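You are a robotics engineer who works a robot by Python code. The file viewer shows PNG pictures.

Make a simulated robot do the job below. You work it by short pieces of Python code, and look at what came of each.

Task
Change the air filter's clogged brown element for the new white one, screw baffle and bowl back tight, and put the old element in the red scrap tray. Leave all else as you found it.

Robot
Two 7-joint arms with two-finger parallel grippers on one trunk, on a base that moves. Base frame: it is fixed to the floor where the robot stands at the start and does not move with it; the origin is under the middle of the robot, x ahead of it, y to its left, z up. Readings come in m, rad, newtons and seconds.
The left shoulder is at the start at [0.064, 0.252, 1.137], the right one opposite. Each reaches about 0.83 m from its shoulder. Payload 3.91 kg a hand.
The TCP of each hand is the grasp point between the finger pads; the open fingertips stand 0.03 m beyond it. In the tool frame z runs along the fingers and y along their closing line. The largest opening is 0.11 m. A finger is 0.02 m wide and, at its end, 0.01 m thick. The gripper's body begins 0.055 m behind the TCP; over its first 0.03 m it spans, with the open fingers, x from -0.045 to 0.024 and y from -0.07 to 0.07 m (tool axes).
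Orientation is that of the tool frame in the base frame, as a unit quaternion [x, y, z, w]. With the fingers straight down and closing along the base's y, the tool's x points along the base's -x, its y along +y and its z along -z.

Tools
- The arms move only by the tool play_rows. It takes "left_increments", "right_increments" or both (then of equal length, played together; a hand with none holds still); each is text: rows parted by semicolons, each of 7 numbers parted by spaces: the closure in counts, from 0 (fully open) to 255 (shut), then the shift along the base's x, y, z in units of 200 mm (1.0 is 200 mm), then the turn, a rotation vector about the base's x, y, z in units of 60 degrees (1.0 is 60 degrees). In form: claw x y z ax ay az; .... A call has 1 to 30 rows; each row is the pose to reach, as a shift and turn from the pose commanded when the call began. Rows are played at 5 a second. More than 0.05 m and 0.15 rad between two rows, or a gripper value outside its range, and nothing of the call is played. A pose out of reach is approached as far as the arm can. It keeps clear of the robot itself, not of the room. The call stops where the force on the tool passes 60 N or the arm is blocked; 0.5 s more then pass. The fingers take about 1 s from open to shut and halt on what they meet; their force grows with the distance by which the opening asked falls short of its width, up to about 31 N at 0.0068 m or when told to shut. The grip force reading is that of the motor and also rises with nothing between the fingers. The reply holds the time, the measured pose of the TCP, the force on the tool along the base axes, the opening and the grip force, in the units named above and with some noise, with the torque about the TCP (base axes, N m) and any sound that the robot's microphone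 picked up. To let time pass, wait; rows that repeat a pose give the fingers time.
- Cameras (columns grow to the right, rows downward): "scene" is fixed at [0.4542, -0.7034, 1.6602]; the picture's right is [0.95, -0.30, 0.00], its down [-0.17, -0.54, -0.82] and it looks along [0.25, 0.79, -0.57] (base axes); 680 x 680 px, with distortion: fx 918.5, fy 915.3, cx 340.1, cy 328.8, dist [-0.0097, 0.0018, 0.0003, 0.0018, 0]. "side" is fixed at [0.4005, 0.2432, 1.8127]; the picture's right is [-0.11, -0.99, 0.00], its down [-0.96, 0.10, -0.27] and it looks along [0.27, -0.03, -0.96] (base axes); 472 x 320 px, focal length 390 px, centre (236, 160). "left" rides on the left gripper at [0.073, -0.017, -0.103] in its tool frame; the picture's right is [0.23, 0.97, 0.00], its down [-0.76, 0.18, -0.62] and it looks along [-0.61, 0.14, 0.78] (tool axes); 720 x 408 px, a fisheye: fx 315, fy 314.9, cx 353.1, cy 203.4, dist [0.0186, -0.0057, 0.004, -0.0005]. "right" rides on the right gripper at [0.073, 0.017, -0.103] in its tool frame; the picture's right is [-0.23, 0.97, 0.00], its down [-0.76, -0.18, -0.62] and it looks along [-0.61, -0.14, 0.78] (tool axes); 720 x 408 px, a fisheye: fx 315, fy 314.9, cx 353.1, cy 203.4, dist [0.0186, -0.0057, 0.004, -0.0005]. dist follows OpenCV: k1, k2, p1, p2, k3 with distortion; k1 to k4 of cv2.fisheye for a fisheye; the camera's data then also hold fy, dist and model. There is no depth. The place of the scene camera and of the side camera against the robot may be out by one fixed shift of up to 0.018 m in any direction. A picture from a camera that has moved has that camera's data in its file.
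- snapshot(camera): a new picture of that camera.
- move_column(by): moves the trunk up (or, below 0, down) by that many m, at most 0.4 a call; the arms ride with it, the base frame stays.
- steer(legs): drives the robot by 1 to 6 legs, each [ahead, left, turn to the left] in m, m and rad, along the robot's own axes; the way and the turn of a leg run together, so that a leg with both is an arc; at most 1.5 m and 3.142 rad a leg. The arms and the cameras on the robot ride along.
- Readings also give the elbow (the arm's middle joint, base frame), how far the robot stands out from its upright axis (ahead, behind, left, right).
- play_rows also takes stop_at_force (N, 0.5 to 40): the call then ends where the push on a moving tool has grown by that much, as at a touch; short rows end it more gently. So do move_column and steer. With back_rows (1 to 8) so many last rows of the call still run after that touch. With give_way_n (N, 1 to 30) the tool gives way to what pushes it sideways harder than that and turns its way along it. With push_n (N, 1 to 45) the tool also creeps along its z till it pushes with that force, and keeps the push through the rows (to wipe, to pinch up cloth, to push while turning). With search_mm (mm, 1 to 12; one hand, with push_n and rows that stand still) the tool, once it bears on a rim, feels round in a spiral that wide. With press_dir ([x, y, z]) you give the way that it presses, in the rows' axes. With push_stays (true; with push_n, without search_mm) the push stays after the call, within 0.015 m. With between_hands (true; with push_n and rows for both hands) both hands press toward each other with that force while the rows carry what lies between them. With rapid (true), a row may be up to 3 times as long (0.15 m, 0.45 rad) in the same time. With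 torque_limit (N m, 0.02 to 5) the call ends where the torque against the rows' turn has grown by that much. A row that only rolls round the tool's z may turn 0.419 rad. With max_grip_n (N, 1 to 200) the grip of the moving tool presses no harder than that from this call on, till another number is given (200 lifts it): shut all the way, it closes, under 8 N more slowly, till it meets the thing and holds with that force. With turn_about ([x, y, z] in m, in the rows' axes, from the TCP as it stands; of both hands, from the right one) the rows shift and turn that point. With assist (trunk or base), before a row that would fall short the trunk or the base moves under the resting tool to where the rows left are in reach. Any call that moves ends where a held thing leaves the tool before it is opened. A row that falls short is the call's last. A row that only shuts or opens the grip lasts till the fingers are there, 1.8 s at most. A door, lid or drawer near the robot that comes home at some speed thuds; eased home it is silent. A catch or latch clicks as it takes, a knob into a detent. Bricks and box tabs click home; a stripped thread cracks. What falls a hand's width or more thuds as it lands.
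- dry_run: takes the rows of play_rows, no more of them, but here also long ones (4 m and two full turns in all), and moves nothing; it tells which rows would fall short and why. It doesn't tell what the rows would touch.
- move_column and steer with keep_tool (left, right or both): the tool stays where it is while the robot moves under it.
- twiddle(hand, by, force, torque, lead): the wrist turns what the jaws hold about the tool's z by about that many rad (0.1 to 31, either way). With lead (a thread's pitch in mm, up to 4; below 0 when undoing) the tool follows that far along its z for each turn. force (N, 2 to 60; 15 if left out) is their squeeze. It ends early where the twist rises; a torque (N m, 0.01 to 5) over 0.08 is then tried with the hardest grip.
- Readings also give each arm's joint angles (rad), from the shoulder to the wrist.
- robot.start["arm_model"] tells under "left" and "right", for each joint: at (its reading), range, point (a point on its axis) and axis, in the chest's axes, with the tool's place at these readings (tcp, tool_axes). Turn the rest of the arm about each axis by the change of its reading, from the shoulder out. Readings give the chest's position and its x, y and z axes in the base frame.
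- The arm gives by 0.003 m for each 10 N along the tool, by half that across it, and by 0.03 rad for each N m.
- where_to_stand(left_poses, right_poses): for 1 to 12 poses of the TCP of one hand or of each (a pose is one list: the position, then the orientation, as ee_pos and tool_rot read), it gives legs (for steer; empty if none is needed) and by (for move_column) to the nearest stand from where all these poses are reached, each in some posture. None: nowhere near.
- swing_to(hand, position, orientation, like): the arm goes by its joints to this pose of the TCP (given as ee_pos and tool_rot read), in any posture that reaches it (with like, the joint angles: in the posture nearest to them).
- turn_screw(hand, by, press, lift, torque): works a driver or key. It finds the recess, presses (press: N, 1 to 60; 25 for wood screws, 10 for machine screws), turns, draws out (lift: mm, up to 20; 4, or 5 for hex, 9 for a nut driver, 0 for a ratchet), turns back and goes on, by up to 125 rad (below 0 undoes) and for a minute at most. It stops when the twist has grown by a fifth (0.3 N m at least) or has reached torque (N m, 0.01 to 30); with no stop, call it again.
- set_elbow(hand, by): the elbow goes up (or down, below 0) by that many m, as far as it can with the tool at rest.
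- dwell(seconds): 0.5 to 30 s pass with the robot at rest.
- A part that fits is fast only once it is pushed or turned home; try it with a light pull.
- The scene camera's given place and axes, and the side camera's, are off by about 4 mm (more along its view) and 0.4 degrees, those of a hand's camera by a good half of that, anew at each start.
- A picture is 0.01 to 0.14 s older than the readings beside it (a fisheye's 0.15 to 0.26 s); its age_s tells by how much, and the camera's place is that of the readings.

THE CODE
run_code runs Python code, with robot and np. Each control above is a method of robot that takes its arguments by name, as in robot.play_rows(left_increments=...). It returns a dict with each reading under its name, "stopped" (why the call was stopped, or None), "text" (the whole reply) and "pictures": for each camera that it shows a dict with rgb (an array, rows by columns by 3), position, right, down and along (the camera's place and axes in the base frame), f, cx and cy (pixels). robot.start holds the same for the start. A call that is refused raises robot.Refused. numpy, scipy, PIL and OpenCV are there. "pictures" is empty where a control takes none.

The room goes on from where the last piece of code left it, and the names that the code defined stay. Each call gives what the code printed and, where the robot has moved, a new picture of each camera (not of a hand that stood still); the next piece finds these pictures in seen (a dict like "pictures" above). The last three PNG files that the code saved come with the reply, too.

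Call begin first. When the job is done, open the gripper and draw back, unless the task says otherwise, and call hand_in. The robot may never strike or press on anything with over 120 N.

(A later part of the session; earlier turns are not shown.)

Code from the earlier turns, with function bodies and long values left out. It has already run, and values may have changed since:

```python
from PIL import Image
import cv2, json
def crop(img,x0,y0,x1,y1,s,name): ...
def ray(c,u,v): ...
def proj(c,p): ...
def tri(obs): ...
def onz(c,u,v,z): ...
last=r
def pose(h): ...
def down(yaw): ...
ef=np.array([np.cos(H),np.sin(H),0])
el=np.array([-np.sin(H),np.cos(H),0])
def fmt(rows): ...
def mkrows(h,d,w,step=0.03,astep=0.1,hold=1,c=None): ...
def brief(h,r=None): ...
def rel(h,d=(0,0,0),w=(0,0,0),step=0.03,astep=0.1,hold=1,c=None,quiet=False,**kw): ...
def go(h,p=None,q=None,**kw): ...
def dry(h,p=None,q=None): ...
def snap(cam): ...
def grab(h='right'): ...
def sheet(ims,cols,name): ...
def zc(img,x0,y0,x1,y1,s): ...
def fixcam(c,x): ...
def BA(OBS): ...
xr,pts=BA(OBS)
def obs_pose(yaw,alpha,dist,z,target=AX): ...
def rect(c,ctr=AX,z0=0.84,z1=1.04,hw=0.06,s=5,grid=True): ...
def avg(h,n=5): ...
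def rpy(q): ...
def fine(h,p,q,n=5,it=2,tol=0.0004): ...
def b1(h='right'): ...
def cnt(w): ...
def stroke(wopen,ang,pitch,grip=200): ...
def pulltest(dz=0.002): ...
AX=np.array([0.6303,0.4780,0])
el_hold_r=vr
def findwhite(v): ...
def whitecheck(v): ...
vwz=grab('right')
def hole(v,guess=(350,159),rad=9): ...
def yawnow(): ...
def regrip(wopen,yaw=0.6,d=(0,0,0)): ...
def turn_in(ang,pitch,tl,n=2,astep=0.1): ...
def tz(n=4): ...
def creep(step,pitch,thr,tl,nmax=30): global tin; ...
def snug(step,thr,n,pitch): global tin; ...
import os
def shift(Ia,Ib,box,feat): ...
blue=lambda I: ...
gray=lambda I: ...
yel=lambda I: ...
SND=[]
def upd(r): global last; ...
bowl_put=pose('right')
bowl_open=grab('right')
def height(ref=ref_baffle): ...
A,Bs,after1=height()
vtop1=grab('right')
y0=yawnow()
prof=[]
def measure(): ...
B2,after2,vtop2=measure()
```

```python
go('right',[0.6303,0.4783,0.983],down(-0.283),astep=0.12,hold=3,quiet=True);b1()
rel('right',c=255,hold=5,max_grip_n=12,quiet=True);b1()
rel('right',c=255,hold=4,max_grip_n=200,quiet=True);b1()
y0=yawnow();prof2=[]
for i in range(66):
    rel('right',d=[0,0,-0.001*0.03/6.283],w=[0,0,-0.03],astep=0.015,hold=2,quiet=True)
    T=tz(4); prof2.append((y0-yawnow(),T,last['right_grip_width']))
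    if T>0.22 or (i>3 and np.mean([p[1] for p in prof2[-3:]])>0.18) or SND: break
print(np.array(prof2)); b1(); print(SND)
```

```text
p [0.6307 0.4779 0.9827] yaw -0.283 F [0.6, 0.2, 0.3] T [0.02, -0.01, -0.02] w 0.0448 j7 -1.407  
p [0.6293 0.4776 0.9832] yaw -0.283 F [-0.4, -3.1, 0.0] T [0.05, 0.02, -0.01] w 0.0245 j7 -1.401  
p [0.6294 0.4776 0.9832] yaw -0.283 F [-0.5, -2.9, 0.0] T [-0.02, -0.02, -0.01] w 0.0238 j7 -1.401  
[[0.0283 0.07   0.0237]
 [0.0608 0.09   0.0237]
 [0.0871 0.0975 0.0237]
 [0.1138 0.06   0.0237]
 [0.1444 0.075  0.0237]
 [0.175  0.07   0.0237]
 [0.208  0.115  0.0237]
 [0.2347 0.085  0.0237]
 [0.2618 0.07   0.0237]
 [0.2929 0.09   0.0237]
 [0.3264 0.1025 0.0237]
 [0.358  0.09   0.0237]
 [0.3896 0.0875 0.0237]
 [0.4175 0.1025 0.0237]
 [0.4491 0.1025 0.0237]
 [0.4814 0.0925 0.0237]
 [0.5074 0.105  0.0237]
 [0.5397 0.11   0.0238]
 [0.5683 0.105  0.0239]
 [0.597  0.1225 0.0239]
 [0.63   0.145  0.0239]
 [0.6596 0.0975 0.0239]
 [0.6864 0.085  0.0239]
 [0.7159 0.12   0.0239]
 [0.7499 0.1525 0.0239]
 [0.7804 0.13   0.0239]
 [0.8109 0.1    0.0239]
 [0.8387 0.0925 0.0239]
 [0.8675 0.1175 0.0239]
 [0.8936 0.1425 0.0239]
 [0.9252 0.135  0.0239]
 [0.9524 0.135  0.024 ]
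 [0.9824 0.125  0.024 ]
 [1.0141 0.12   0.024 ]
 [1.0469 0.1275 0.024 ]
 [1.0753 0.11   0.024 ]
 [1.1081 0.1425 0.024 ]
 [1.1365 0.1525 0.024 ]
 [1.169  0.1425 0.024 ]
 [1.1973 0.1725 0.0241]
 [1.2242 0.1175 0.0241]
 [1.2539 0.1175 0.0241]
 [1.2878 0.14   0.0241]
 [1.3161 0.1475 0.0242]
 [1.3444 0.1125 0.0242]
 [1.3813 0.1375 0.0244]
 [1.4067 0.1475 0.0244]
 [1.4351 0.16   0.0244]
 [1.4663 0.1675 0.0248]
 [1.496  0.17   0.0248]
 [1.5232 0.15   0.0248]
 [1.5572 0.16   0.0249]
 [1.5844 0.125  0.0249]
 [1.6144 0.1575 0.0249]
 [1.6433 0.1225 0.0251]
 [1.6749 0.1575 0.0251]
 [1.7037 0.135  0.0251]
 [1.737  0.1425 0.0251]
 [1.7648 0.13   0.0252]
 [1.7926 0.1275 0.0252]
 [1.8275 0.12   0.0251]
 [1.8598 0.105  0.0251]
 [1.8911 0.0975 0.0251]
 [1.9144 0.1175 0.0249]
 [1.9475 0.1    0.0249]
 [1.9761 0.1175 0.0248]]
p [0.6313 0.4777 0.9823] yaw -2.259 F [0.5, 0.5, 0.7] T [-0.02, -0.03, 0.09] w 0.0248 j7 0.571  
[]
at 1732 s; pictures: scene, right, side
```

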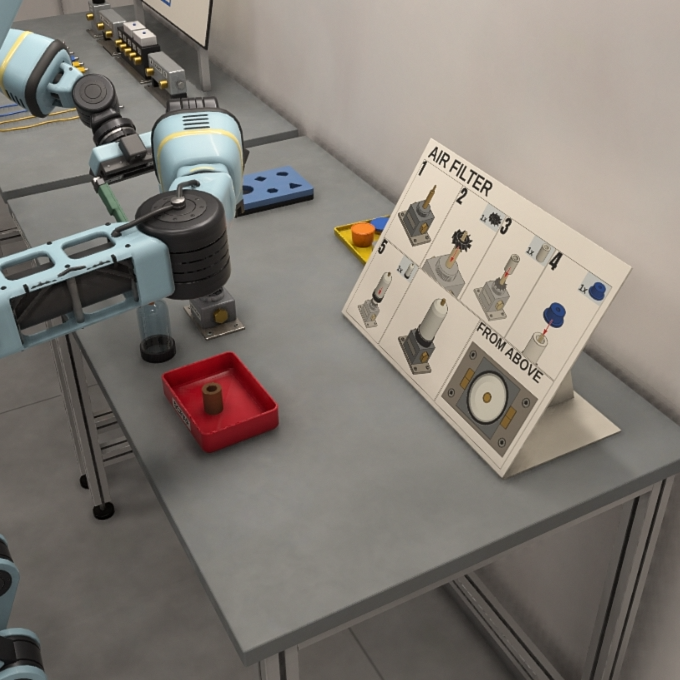

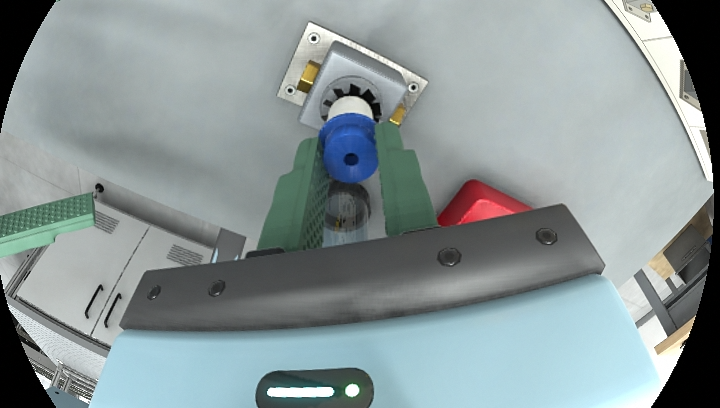

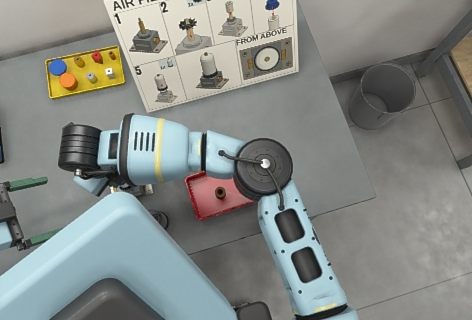

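```python
n0=len(prof2)
for i in range(22):
    rel('right',d=[0,0,-0.001*0.03/6.283],w=[0,0,-0.03],astep=0.015,hold=2,quiet=True)
    T=tz(4); prof2.append((y0-yawnow(),T,last['right_grip_width']))
    if T>0.23 or np.mean([p[1] for p in prof2[-3:]])>0.19 or SND or yawnow()<-2.95: break
print(np.array(prof2[n0:])); b1(); print(SND)
B3,after3,vtop3=measure()
print('against the state before loosening'); _=height(after1[0])
```

```text
[[ 2.0074  0.095   0.0243]
 [ 2.0378  0.055   0.0243]
 [ 2.0664 -0.01    0.0239]
 [ 2.0987  0.0575  0.024 ]
 [ 2.1266  0.105   0.024 ]
 [ 2.1563  0.135   0.0237]
 [ 2.1861  0.145   0.0237]
 [ 2.2158  0.1375  0.0237]
 [ 2.243   0.1725  0.0239]
 [ 2.2828  0.18    0.0239]
 [ 2.3075  0.1525  0.0239]
 [ 2.3386  0.1975  0.0241]
 [ 2.3658  0.1675  0.0241]
 [ 2.3988  0.225   0.0241]]
p [0.6315 0.4777 0.9822] yaw -2.682 F [-0.1, 0.8, -0.7] T [-0.16, -0.01, 0.11] w 0.0241 j7 0.988  
[]
baffle (array([0.8492, 0.0612]), np.float64(0.08402140909498342))
baffle top (array([0.8421, 0.1018]), np.float64(0.08895443376106486))
plug (array([0.7907, 0.0674]), np.float64(0.045691807163438264))
neck (array([0.8152, 0.0537]), np.float64(0.0675506436048873))
against the state before loosening
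baffle (array([ 0.0358, -0.0769]), np.float64(0.08525317373437517))
baffle top (array([ 0.0087, -0.1067]), np.float64(0.07387234703344753))
plug (array([0.0149, 0.0491]), np.float64(0.03274983658197353))
neck (array([0.0364, 0.0278]), np.float64(0.06737219878511742))
at 1775 s; pictures: scene, right, side
```

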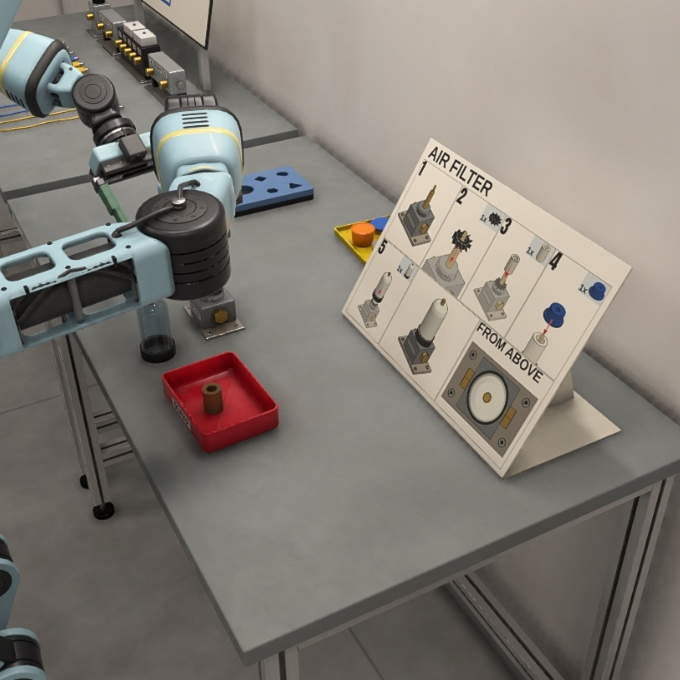

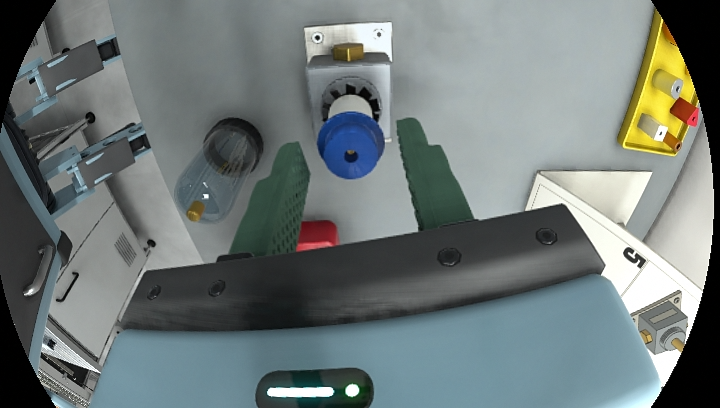

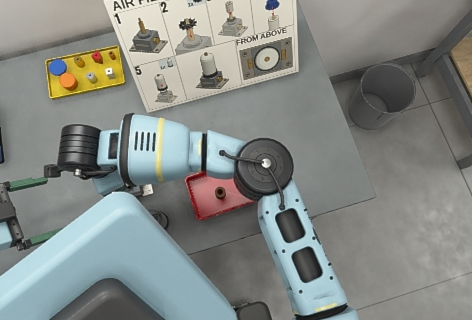

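```python
rel('right',d=[0,0,0.05],step=0.01,hold=1,quiet=True);b1()
BW=bowl_put[0]*[1,1,0]
go('right',BW+[0,0,1.03],down(0.177),step=0.02,astep=0.12,hold=3,quiet=True,c=cnt(0.07));b1()
vq=grab('right')
def brass(v,box):
    x0,y0,x1,y1=box; I=np.asarray(v['rgb']).astype(float)[y0:y1,x0:x1]
    m=((I[...,0]+I[...,1])/2-I[...,2]>30)|(I.min(2)>235)&False
    Y,X=np.nonzero(m); return (x0+X.mean(),y0+Y.mean(),len(X),y0+Y.min()) if len(X) else None
bt=brass(vq,(325,85,378,130)); print(bt, proj(fixcam(vq,xr),BW+[0,0,0.948]))
assert bt and abs(bt[0]-350)<6 and abs(bt[1]-106)<7
go('right',BW+[0,0,0.97],down(0.177),step=0.008,hold=2,quiet=True,stop_at_force=3);b1()
go('right',BW+[0,0,0.9112],down(0.177),step=0.005,hold=3,quiet=True,stop_at_force=3);b1()
vq2=grab('right')
print(brass(bowl_open,(320,205,380,245)),brass(vq2,(320,205,380,245)))
sheet([zc(v['rgb'],275,65,425,260,4) for v in (bowl_open,vq2)],2,'a.png')
```

```text
p [0.6293 0.4786 1.0378] yaw -1.208 F [0.2, 0.3, 0.1] T [0.03, 0.01, -0.02] w 0.0451 j7 -0.487  
p [0.5358 0.4175 1.0312] yaw 0.178 F [-0.3, 0.0, -0.4] T [0.0, -0.01, 0.04] w 0.07 j7 -1.522  
(np.float64(348.5496688741722), np.float64(103.83443708609272), 151, np.int64(96)) [[347.7802 109.0638]]
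p [0.5331 0.4152 0.9691] yaw 0.180 F [1.2, 0.7, -0.1] T [0.02, 0.0, 0.01] w 0.07 j7 -1.522  
p [0.5378 0.4135 0.9121] yaw 0.180 F [0.7, -0.4, 0.6] T [0.01, 0.01, -0.02] w 0.07 j7 -1.541  
(np.float64(347.95571095571097), np.float64(232.86713286713285), 429, np.int64(223)) (np.float64(350.26194690265487), np.float64(228.0283185840708), 565, np.int64(216))
at 1787 s; pictures: scene, right, side, a.png
```

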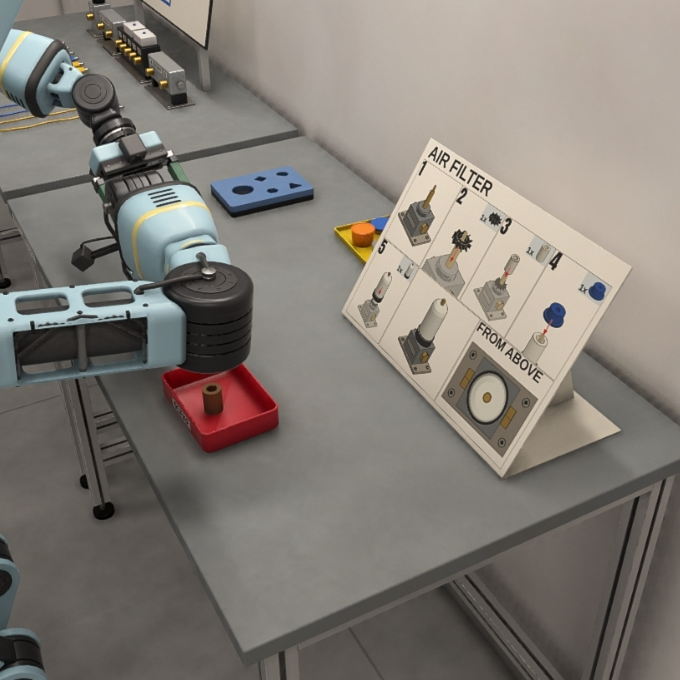

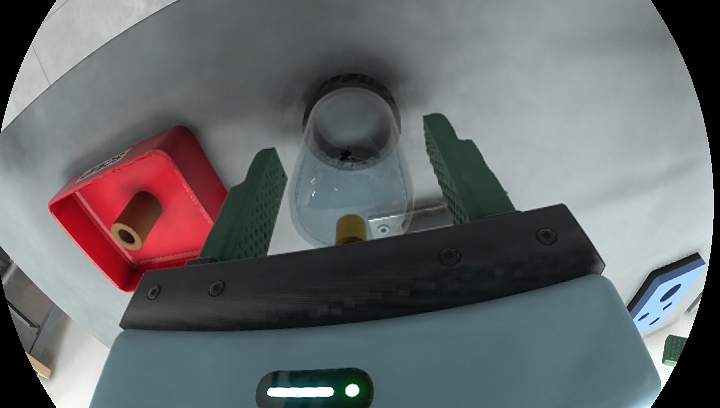

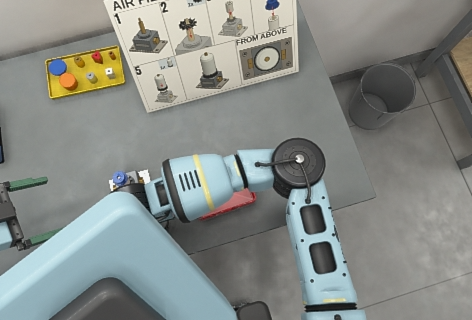

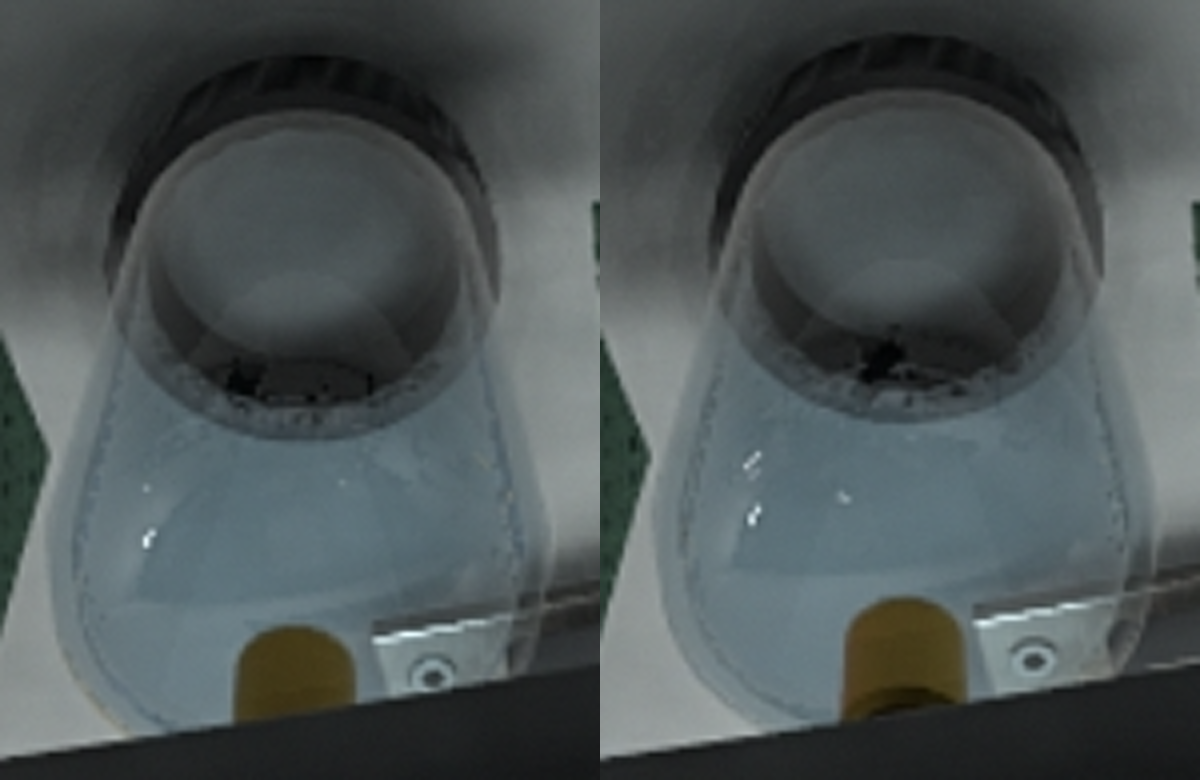

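```python
rel('right',d=-0.0027*ef+0.0006*el+[0,0,-0.0004],hold=4,quiet=True);b1()
vq2=grab('right')
print(brass(bowl_open,(320,205,380,245)),brass(vq2,(320,205,380,245)))
sheet([zc(v['rgb'],275,65,425,260,4) for v in (bowl_open,vq2)],2,'a.png')
```

```text
p [0.5349 0.4179 0.9112] yaw 0.182 F [0.0, 0.0, 0.6] T [-0.01, -0.01, -0.03] w 0.07 j7 -1.536  
(np.float64(347.95571095571097), np.float64(232.86713286713285), 429, np.int64(223)) (np.float64(347.55314009661834), np.float64(233.36231884057972), 414, np.int64(224))
at 1788 s; pictures: scene, side, a.png
```

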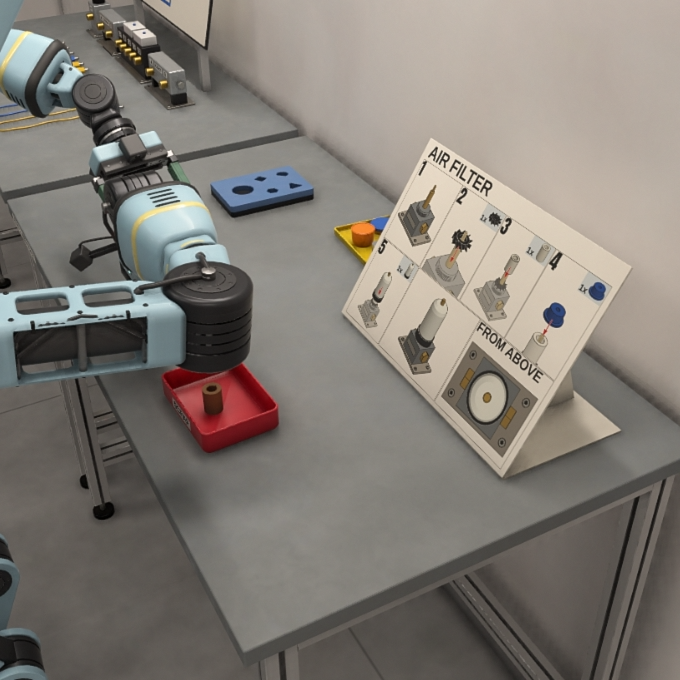

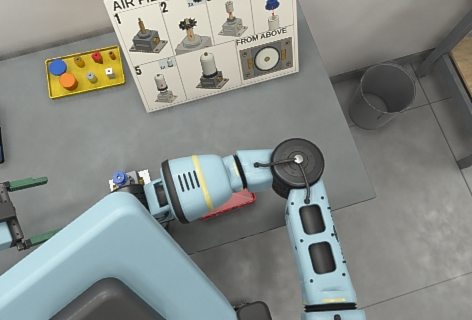

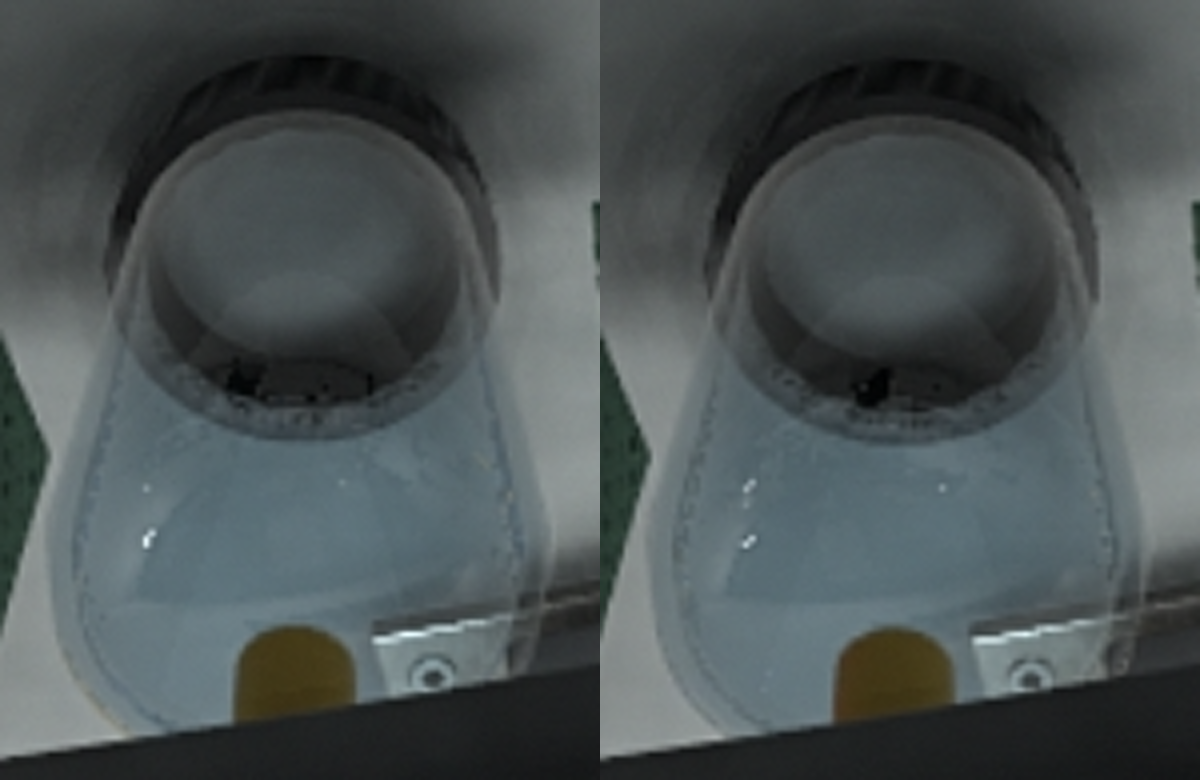

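```python
rel('right',c=cnt(0.053),hold=3,quiet=True)
rel('right',c=255,hold=6,max_grip_n=10,quiet=True);b1()
rel('right',c=255,hold=3,max_grip_n=200,quiet=True);b1()
assert 0.043<last['right_grip_width']<0.048
rel('right',d=[0,0,0.02],step=0.004,hold=1,quiet=True);b1()
rel('right',d=[0,0,0.12],step=0.015,hold=1,quiet=True);b1()
go('right',AX+[0,0,1.05],down(0.6),step=0.015,astep=0.08,hold=3,quiet=True);b1()
go('right',AX+[0,0,1.034],down(0.6),step=0.004,hold=3,quiet=True,stop_at_force=3);brief('right')
va=grab('left')
go('right',AX+[0,0,0.978],down(0.6),step=0.002,hold=1,quiet=True,stop_at_force=3) if abs(pose('right')[0][2]-0.978)<0.057 else rel('right',d=[0,0,-0.055],step=0.002,hold=1,quiet=True,stop_at_force=3)
brief('right')
vl=grab('left')
sheet([rect(v,hw=0.04,z0=0.87,z1=1.0,s=7) for v in (va,vl)],2,'a.png')
```

```text
p [0.5349 0.4179 0.9112] yaw 0.182 F [0.1, 0.2, 1.1] T [-0.03, -0.03, -0.02] w 0.0458 j7 -1.536  
p [0.5349 0.4179 0.9112] yaw 0.182 F [0.2, -0.7, 0.3] T [0.0, 0.0, 0.01] w 0.0453 j7 -1.536  
p [0.5329 0.4155 0.931 ] yaw 0.182 F [-0.3, -0.5, -0.6] T [-0.02, -0.02, 0.03] w 0.0453 j7 -1.529  
p [0.5335 0.4162 1.0515] yaw 0.182 F [-0.8, 0.5, -0.3] T [-0.01, 0.01, 0.01] w 0.0453 j7 -1.531  
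p [0.6319 0.4778 1.0485] yaw 0.599 F [0.2, -0.9, 0.5] T [0.01, 0.0, 0.0] w 0.0453 j7 -2.299  
right t 1800.1 p [0.6286 0.478  1.0337] rpy [-0.0057  0.0018  0.5992] F [-0.2, -0.9, -0.4] T [-0.01, 0.02, 0.02] w 0.0453 g 29.4 j7 -2.288 stop None
    ["right joints allow a turn about the tool's z of: [5.236, -0.698]"]
right t 1806.8 p [0.6301 0.4774 0.9781] rpy [-0.0021  0.0069  0.5967] F [-0.3, 0.9, -0.7] T [0.02, -0.02, 0.01] w 0.0453 g 30.1 j7 -2.293 stop None
    ["right joints allow a turn about the tool's z of: [5.236, -0.698]"]
at 1807 s; pictures: scene, right, side, a.png
```

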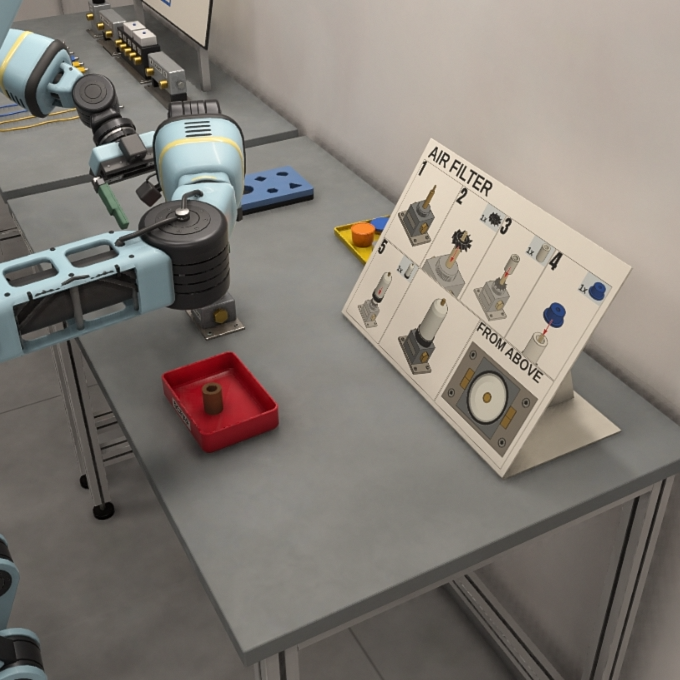

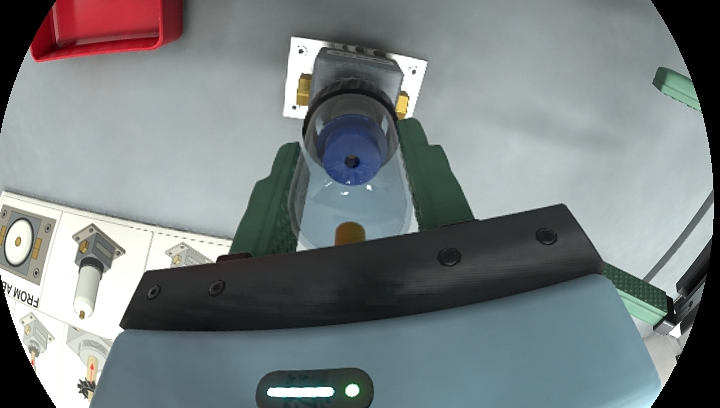

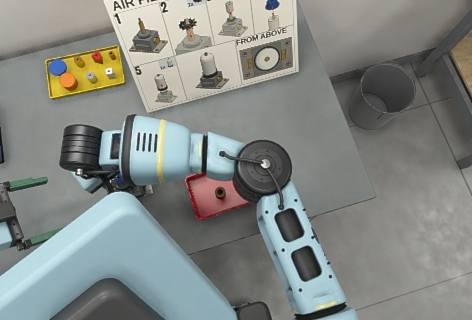

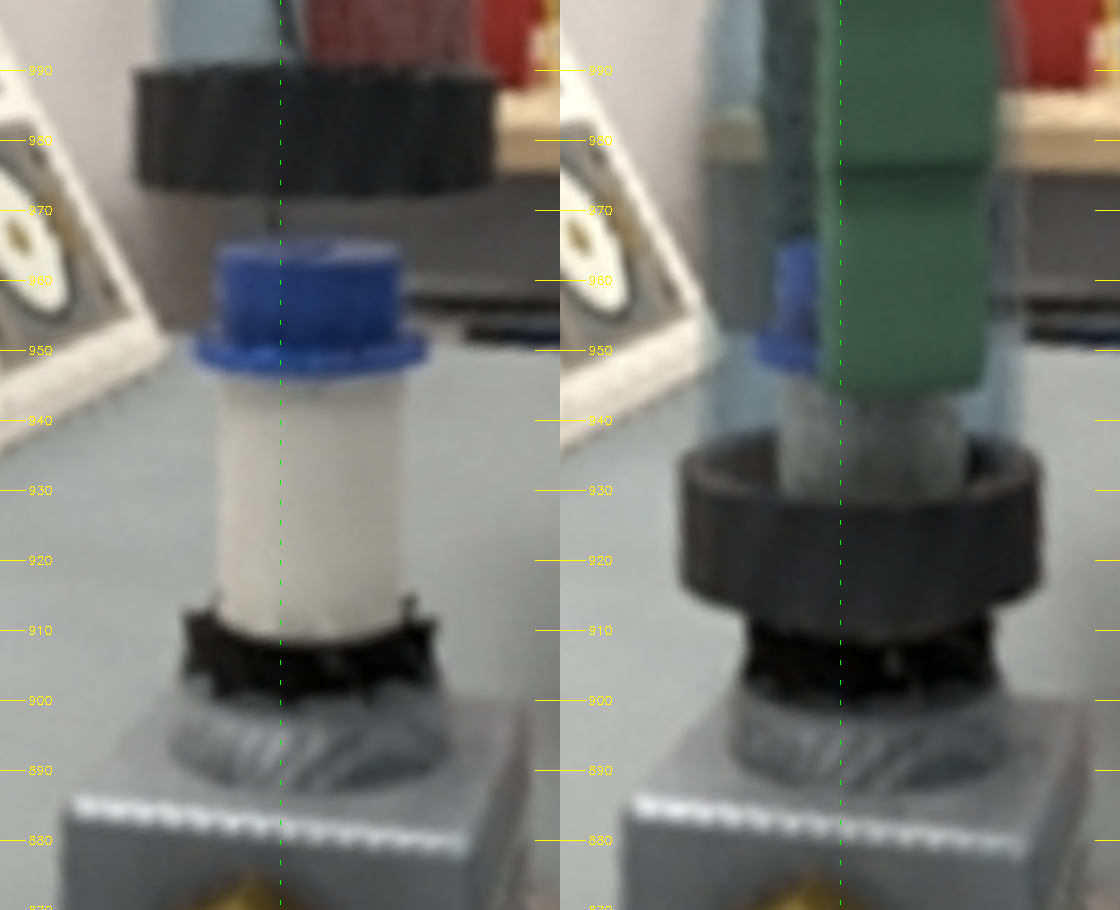

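```python
rel('right',d=[-0.0011,0.0002,-0.002],w=[0.001,-0.004,0],hold=3,quiet=True);brief('right')
rel('right',d=[0,0,-0.02],step=0.0008,hold=2,quiet=True,stop_at_force=3);brief('right')
vl=grab('left');b1()
Image.fromarray(rect(vl,hw=0.04,z0=0.87,z1=0.97,s=8)).save('a.png')
```

```text
right t 1808.1 p [0.6282 0.4772 0.9774] rpy [0.0044 0.0007 0.5986] F [-1.3, -0.4, -0.4] T [0.03, 0.03, 0.0] w 0.0453 g 30.3 j7 -2.286 stop None
    ["right joints allow a turn about the tool's z of: [5.236, -0.698]"]
right t 1813.1 p [0.6294 0.4763 0.9602] rpy [ 0.0038 -0.0012  0.5967] F [-0.7, 0.2, -0.3] T [-0.1, -0.05, 0.05] w 0.0453 g 29.5 j7 -2.286 stop stopped in row 22 (right hand): the force on the tool changed by as much as was asked; the commanded pose now lies on the row's line, as far along as the tool got
    ["right joints allow a turn about the tool's z of: [5.411, -0.698]", "stopped in row 22 (right hand): the force on the tool changed by as much as was asked; the commanded pose now lies on the row's line, as far along as the tool got"]
p [0.6294 0.4763 0.9602] yaw 0.597 F [0.1, 0.0, -1.5] T [-0.09, -0.01, -0.01] w 0.0453 j7 -2.286
at 1814 s; pictures: scene, right, side, a.png
```

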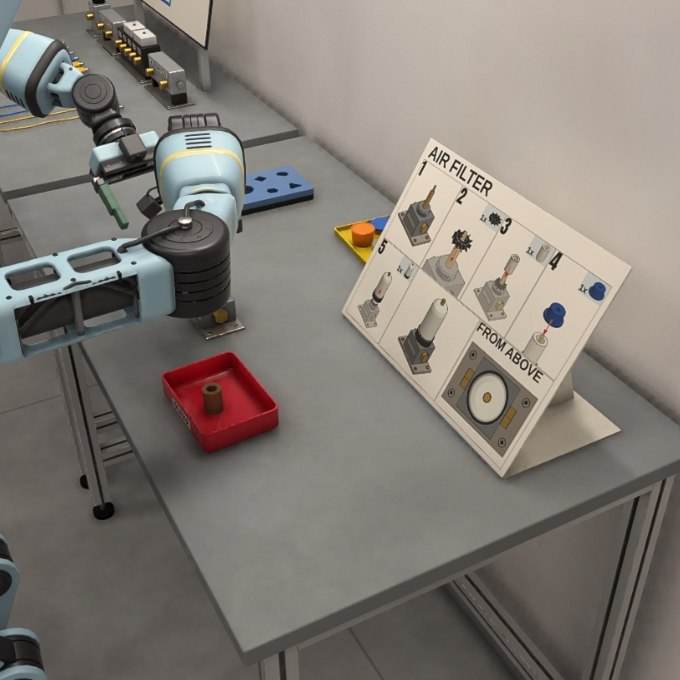

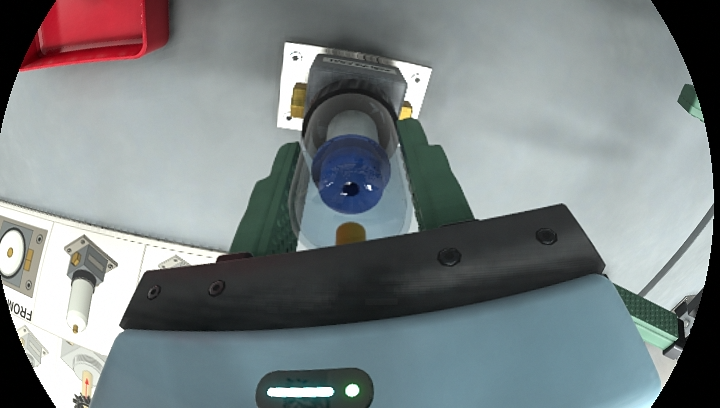

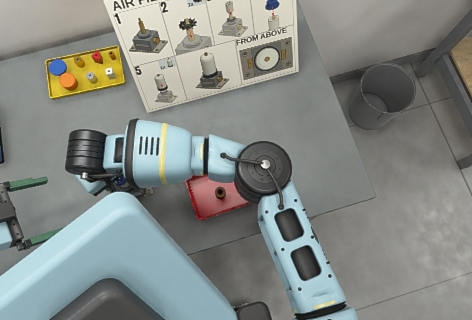

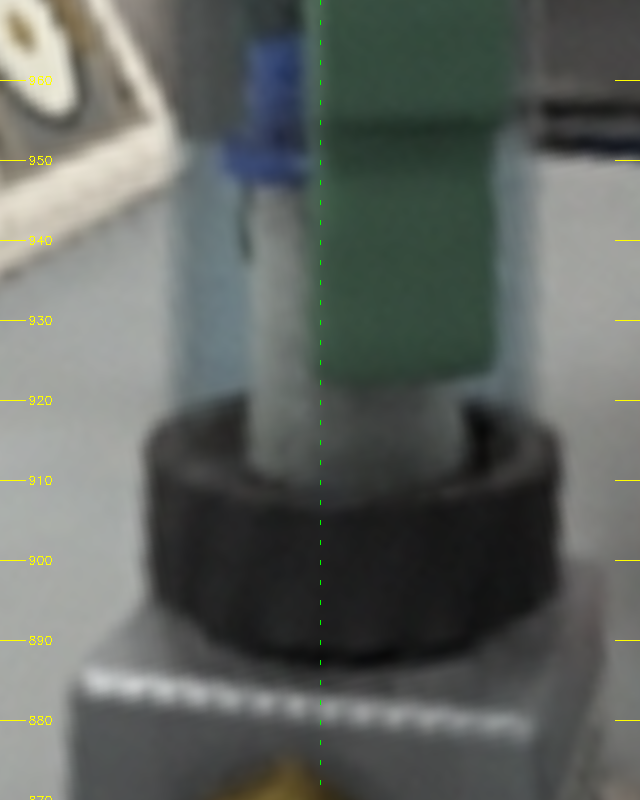

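```python
rel('right',d=[0.0002,0.0003,-0.0014],hold=4,quiet=True);b1()
tin=0
t,st=turn_in(3.0,0.002,0.2,n=5,astep=0.08); tin+=t; print('total',tin)
if not st:
    regrip(0.057,d=(0.0002,0.0003,0.0006))
    t,st=turn_in(3.0,0.002,0.2); tin+=t; print('total',tin)
if not st:
    free=pulltest(0.003); print('free',free)
    if not free:
        for s in range(3):
            regrip(0.057)
            t,st=turn_in(3.0,0.002,0.2); tin+=t; print('total',tin)
            if st: break
print(SND)
```

```text
p [0.6294 0.4763 0.9602] yaw 0.597 F [0.0, -0.6, 2.8] T [-0.09, 0.01, 0.0] w 0.0453 j7 -2.286  
p [0.6293 0.4766 0.9601] yaw 0.002 F [0.9, 0.4, 2.2] T [-0.01, 0.03, 0.05] w 0.0453 j7 -1.686  
p [0.6294 0.4768 0.9599] yaw -0.599 F [-1.5, 0.6, 3.0] T [-0.04, 0.03, 0.07] w 0.0453 j7 -1.089  
p [0.6296 0.4786 0.9595] yaw -1.201 F [-0.1, 1.3, 2.9] T [-0.02, 0.03, 0.03] w 0.0453 j7 -0.483  
p [0.6299 0.4786 0.9593] yaw -1.802 F [0.3, -0.8, 2.2] T [-0.01, 0.01, 0.05] w 0.0453 j7 0.113  
p [0.6301 0.4785 0.9592] yaw -2.405 F [2.7, 0.2, 3.2] T [-0.02, 0.02, 0.06] w 0.0453 j7 0.714  
total 3.0017868660515235
p [0.6304 0.4781 0.9589] yaw 0.601 F [-0.2, 0.5, 0.6] T [-0.01, -0.03, -0.03] w 0.0446 j7 -2.286  
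p [0.6304 0.478  0.9585] yaw -0.898 F [-0.7, -0.8, 0.7] T [0.01, 0.01, -0.01] w 0.0446 j7 -0.787  
p [0.6318 0.478  0.9587] yaw -2.405 F [-1.4, -3.7, 0.0] T [0.05, -0.05, 0.01] w 0.0446 j7 0.709  
total 6.007997091340141
pull p [0.6318 0.478  0.9587] yaw -2.405 F [-1.3, -2.5, -4.5] T [0.08, -0.06, 0.04] w 0.0446 j7 0.71  
free False
p [0.6322 0.4782 0.9587] yaw 0.607 F [0.1, -0.2, 2.1] T [-0.03, -0.01, -0.02] w 0.045 j7 -2.295  
p [0.6321 0.4776 0.9583] yaw -0.893 F [-0.2, 0.5, 3.2] T [-0.06, -0.01, 0.02] w 0.045 j7 -0.792  
p [0.6299 0.4782 0.958 ] yaw -2.394 F [-0.9, -3.0, 2.8] T [0.0, -0.01, 0.1] w 0.045 j7 0.703  
total 9.009759878220652
p [0.6307 0.479  0.9577] yaw 0.597 F [0.2, 0.4, 0.2] T [0.01, -0.04, 0.04] w 0.0454 j7 -2.283  
p [0.631  0.4784 0.956 ] yaw -0.904 F [1.0, -3.3, 0.3] T [0.04, -0.03, 0.03] w 0.0454 j7 -0.782  
p [0.6308 0.4785 0.9557] yaw -2.405 F [-1.3, -3.8, 3.2] T [0.05, 0.03, 0.02] w 0.0454 j7 0.71  
total 12.011553333935064
p [0.6298 0.4781 0.9549] yaw 0.601 F [0.8, 0.2, 0.1] T [0.0, -0.01, -0.04] w 0.045 j7 -2.288  
p [0.6299 0.4783 0.9546] yaw -0.893 F [0.8, 0.0, 2.6] T [0.02, -0.01, 0.08] w 0.045 j7 -0.792  
p [0.6303 0.4778 0.9554] yaw -2.396 F [0.2, 0.3, 1.2] T [-0.01, 0.0, -0.02] w 0.0449 j7 0.707  
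total 15.008851820984326
[]
at 1889 s; pictures: scene, right, side
```

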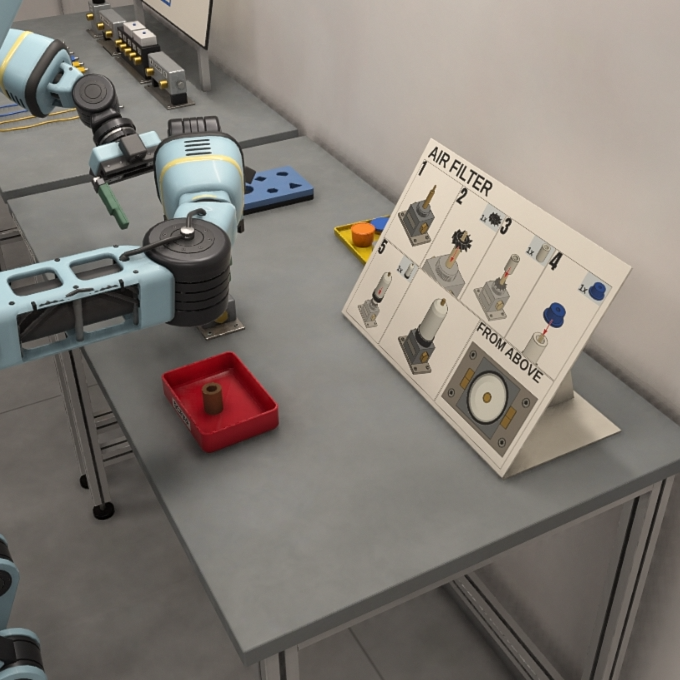

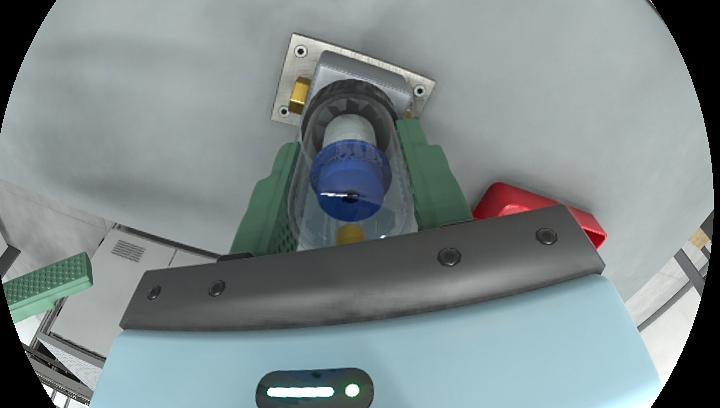

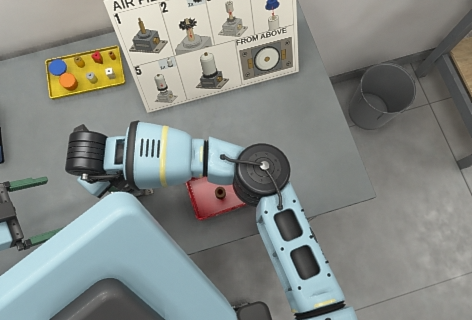

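```python
regrip(0.057)
t,st=turn_in(2.6,0.002,0.2,n=3); tin+=t; print('total',tin)
regrip(0.057)
res=creep(0.1,0.002,0.1,0.3,nmax=22); print(res)
if res=='tight':
    print(snug(0.03,0.31,20,0.002))
    print(snug(0.015,0.55,25,0.002))
print(SND)
```

```text
p [0.631  0.4779 0.9544] yaw 0.603 F [-0.2, 0.2, 1.7] T [-0.02, 0.01, 0.0] w 0.0452 j7 -2.288  
p [0.631  0.4779 0.9542] yaw -0.261 F [-0.4, 1.0, 1.1] T [-0.04, -0.02, 0.01] w 0.0452 j7 -1.422  
p [0.631  0.4779 0.954 ] yaw -1.129 F [-0.1, -0.5, 1.2] T [0.01, 0.0, -0.01] w 0.0452 j7 -0.557  
p [0.6301 0.4777 0.9536] yaw -1.994 F [0.1, 0.0, 0.7] T [-0.01, 0.01, -0.02] w 0.0452 j7 0.305  
total 17.605743667435846
p [0.6302 0.4777 0.9536] yaw 0.597 F [0.1, -0.4, -0.5] T [0.03, 0.04, -0.01] w 0.0455 j7 -2.281  
tot 17.71 T 0.012 F [-0.1, 0.1, 0.0] z 0.9536 
tot 17.81 T 0.048 F [-0.4, 0.3, -0.6] z 0.9536 
tot 17.91 T 0.022 F [0.0, 0.5, -0.3] z 0.9536 
tot 18.00 T 0.035 F [-1.0, -2.3, 0.4] z 0.9535 
tot 18.10 T 0.022 F [0.1, 0.1, -1.1] z 0.9535 
tot 18.20 T 0.020 F [0.3, -0.5, 0.9] z 0.9535 
tot 18.30 T 0.033 F [2.4, -0.7, 0.6] z 0.9535 
tot 18.41 T 0.062 F [2.6, -1.1, 0.8] z 0.9534 
tot 18.50 T 0.148 F [-1.0, -3.5, 0.5] z 0.9534 
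tight
tot 18.532 T 0.180 F [-0.5, -2.8, -0.1] -1.358 0.0455 
tot 18.562 T 0.203 F [-0.7, -2.3, 0.6] -1.328 0.0455 
tot 18.587 T 0.237 F [-0.3, -2.2, -0.4] -1.302 0.0455 
tot 18.622 T 0.247 F [-1.4, -2.5, 0.8] -1.271 0.0455 
tot 18.648 T 0.292 F [-0.8, -2.3, -0.6] -1.243 0.0455 
tot 18.679 T 0.318 F [0.6, -0.2, -0.1] -1.211 0.0455 
tight
tot 18.689 T 0.333 F [-1.2, -2.5, 0.3] -1.201 0.0455 
tot 18.708 T 0.323 F [1.0, 0.1, 0.3] -1.183 0.0455 
tot 18.722 T 0.358 F [-0.2, -0.1, 0.2] -1.168 0.0455 
tot 18.739 T 0.358 F [1.2, 0.4, -0.6] -1.152 0.0455 
tot 18.747 T 0.393 F [0.0, -0.5, 0.3] -1.141 0.0455 
tot 18.762 T 0.350 F [0.9, -0.9, 1.2] -1.127 0.0455 
tot 18.776 T 0.400 F [0.4, 0.5, -0.1] -1.112 0.0455 
tot 18.793 T 0.390 F [0.2, -0.9, 0.1] -1.098 0.0455 
tot 18.805 T 0.390 F [-0.5, -2.4, 0.3] -1.084 0.0455 
tot 18.826 T 0.400 F [-0.7, -2.5, 0.0] -1.065 0.0455 
tot 18.839 T 0.382 F [-0.8, -3.2, -0.2] -1.051 0.0455 
tot 18.856 T 0.402 F [-0.6, -2.8, 0.1] -1.035 0.0455 
tot 18.871 T 0.385 F [-2.2, -3.4, 0.2] -1.021 0.0455 
tot 18.871 T 0.758 F [-1.1, -3.8, 0.9] -1.019 0.0455 
tight
[]
at 1980 s; pictures: scene, right, side
```

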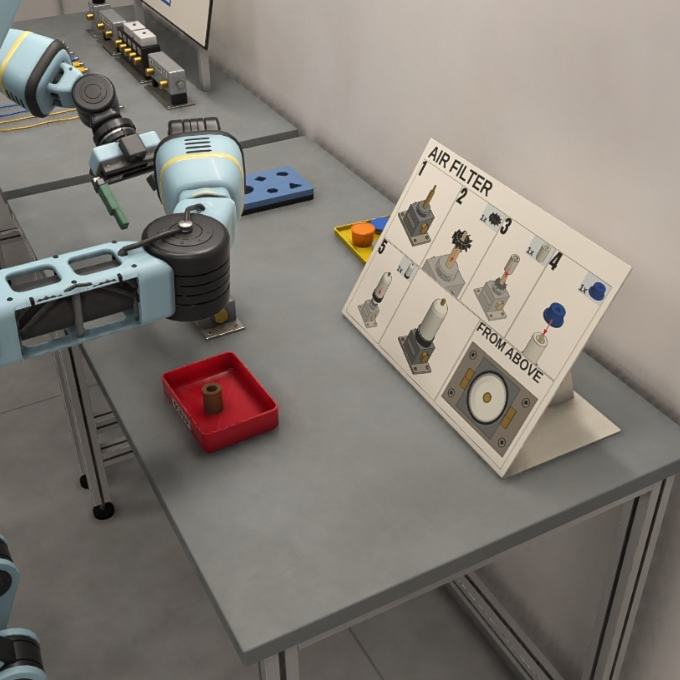

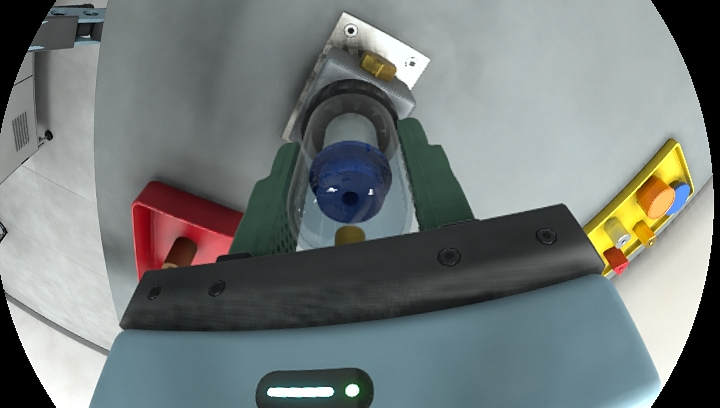

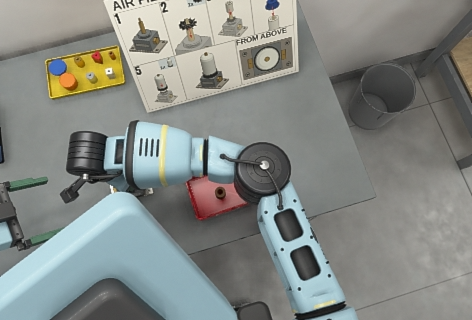

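```python
rel('right',w=[0,0,0.012],hold=2,quiet=True);b1()
rel('right',c=cnt(0.075),hold=4,quiet=True);b1()
rel('right',c=0,hold=3,quiet=True)
rel('right',d=[0,0,0.12],step=0.012,hold=2,quiet=True);b1()
def topview(c,z=0.911,hw=0.024,s=8):
    us=np.arange(-hw,hw,0.001/s); X,Y=np.meshgrid(us,-us)
    Pw=np.stack([AX[0]+X,AX[1]+Y,np.full_like(X,z)],-1)
    px=proj(fixcam(c,xr),Pw.reshape(-1,3)).reshape(*X.shape,2).astype(np.float32)
    return cv2.remap(np.asarray(c['rgb'],np.uint8),px[...,0],px[...,1],cv2.INTER_CUBIC)
sheet([topview(v) for v in (el_hold_r,vwz,vtop1,vtop2,vtop3,vtop3)],3,'a.png')
fs=sorted(os.listdir('pics')); print(len(fs),fs[:12],fs[-12:])
```

```text
p [0.6302 0.4776 0.9533] yaw -0.668 F [0.9, -0.2, 0.4] T [0.0, -0.03, 0.59] w 0.0455 j7 -1.018  
p [0.6302 0.4776 0.9533] yaw -0.683 F [-0.5, 0.1, -0.1] T [0.0, -0.02, -0.02] w 0.0753 j7 -1.005  
p [0.6294 0.4786 1.0737] yaw -0.683 F [0.2, 0.0, 0.3] T [-0.03, 0.05, 0.0] w 0.1098 j7 -1.03  
798 ['000_left.json', '000_left.png', '000_right.json', '000_right.png', '000_scene.json', '000_scene.png', '000_side.json', '000_side.png', '001_left.json', '001_left.png', '001_right.json', '001_right.png'] ['855_scene.json', '855_scene.png', '855_side.json', '855_side.png', '976_left.json', '976_left.png', '976_right.json', '976_right.png', '976_scene.json', '976_scene.png', '976_side.json', '976_side.png']
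at 1986 s; pictures: scene, right, side, a.png
```

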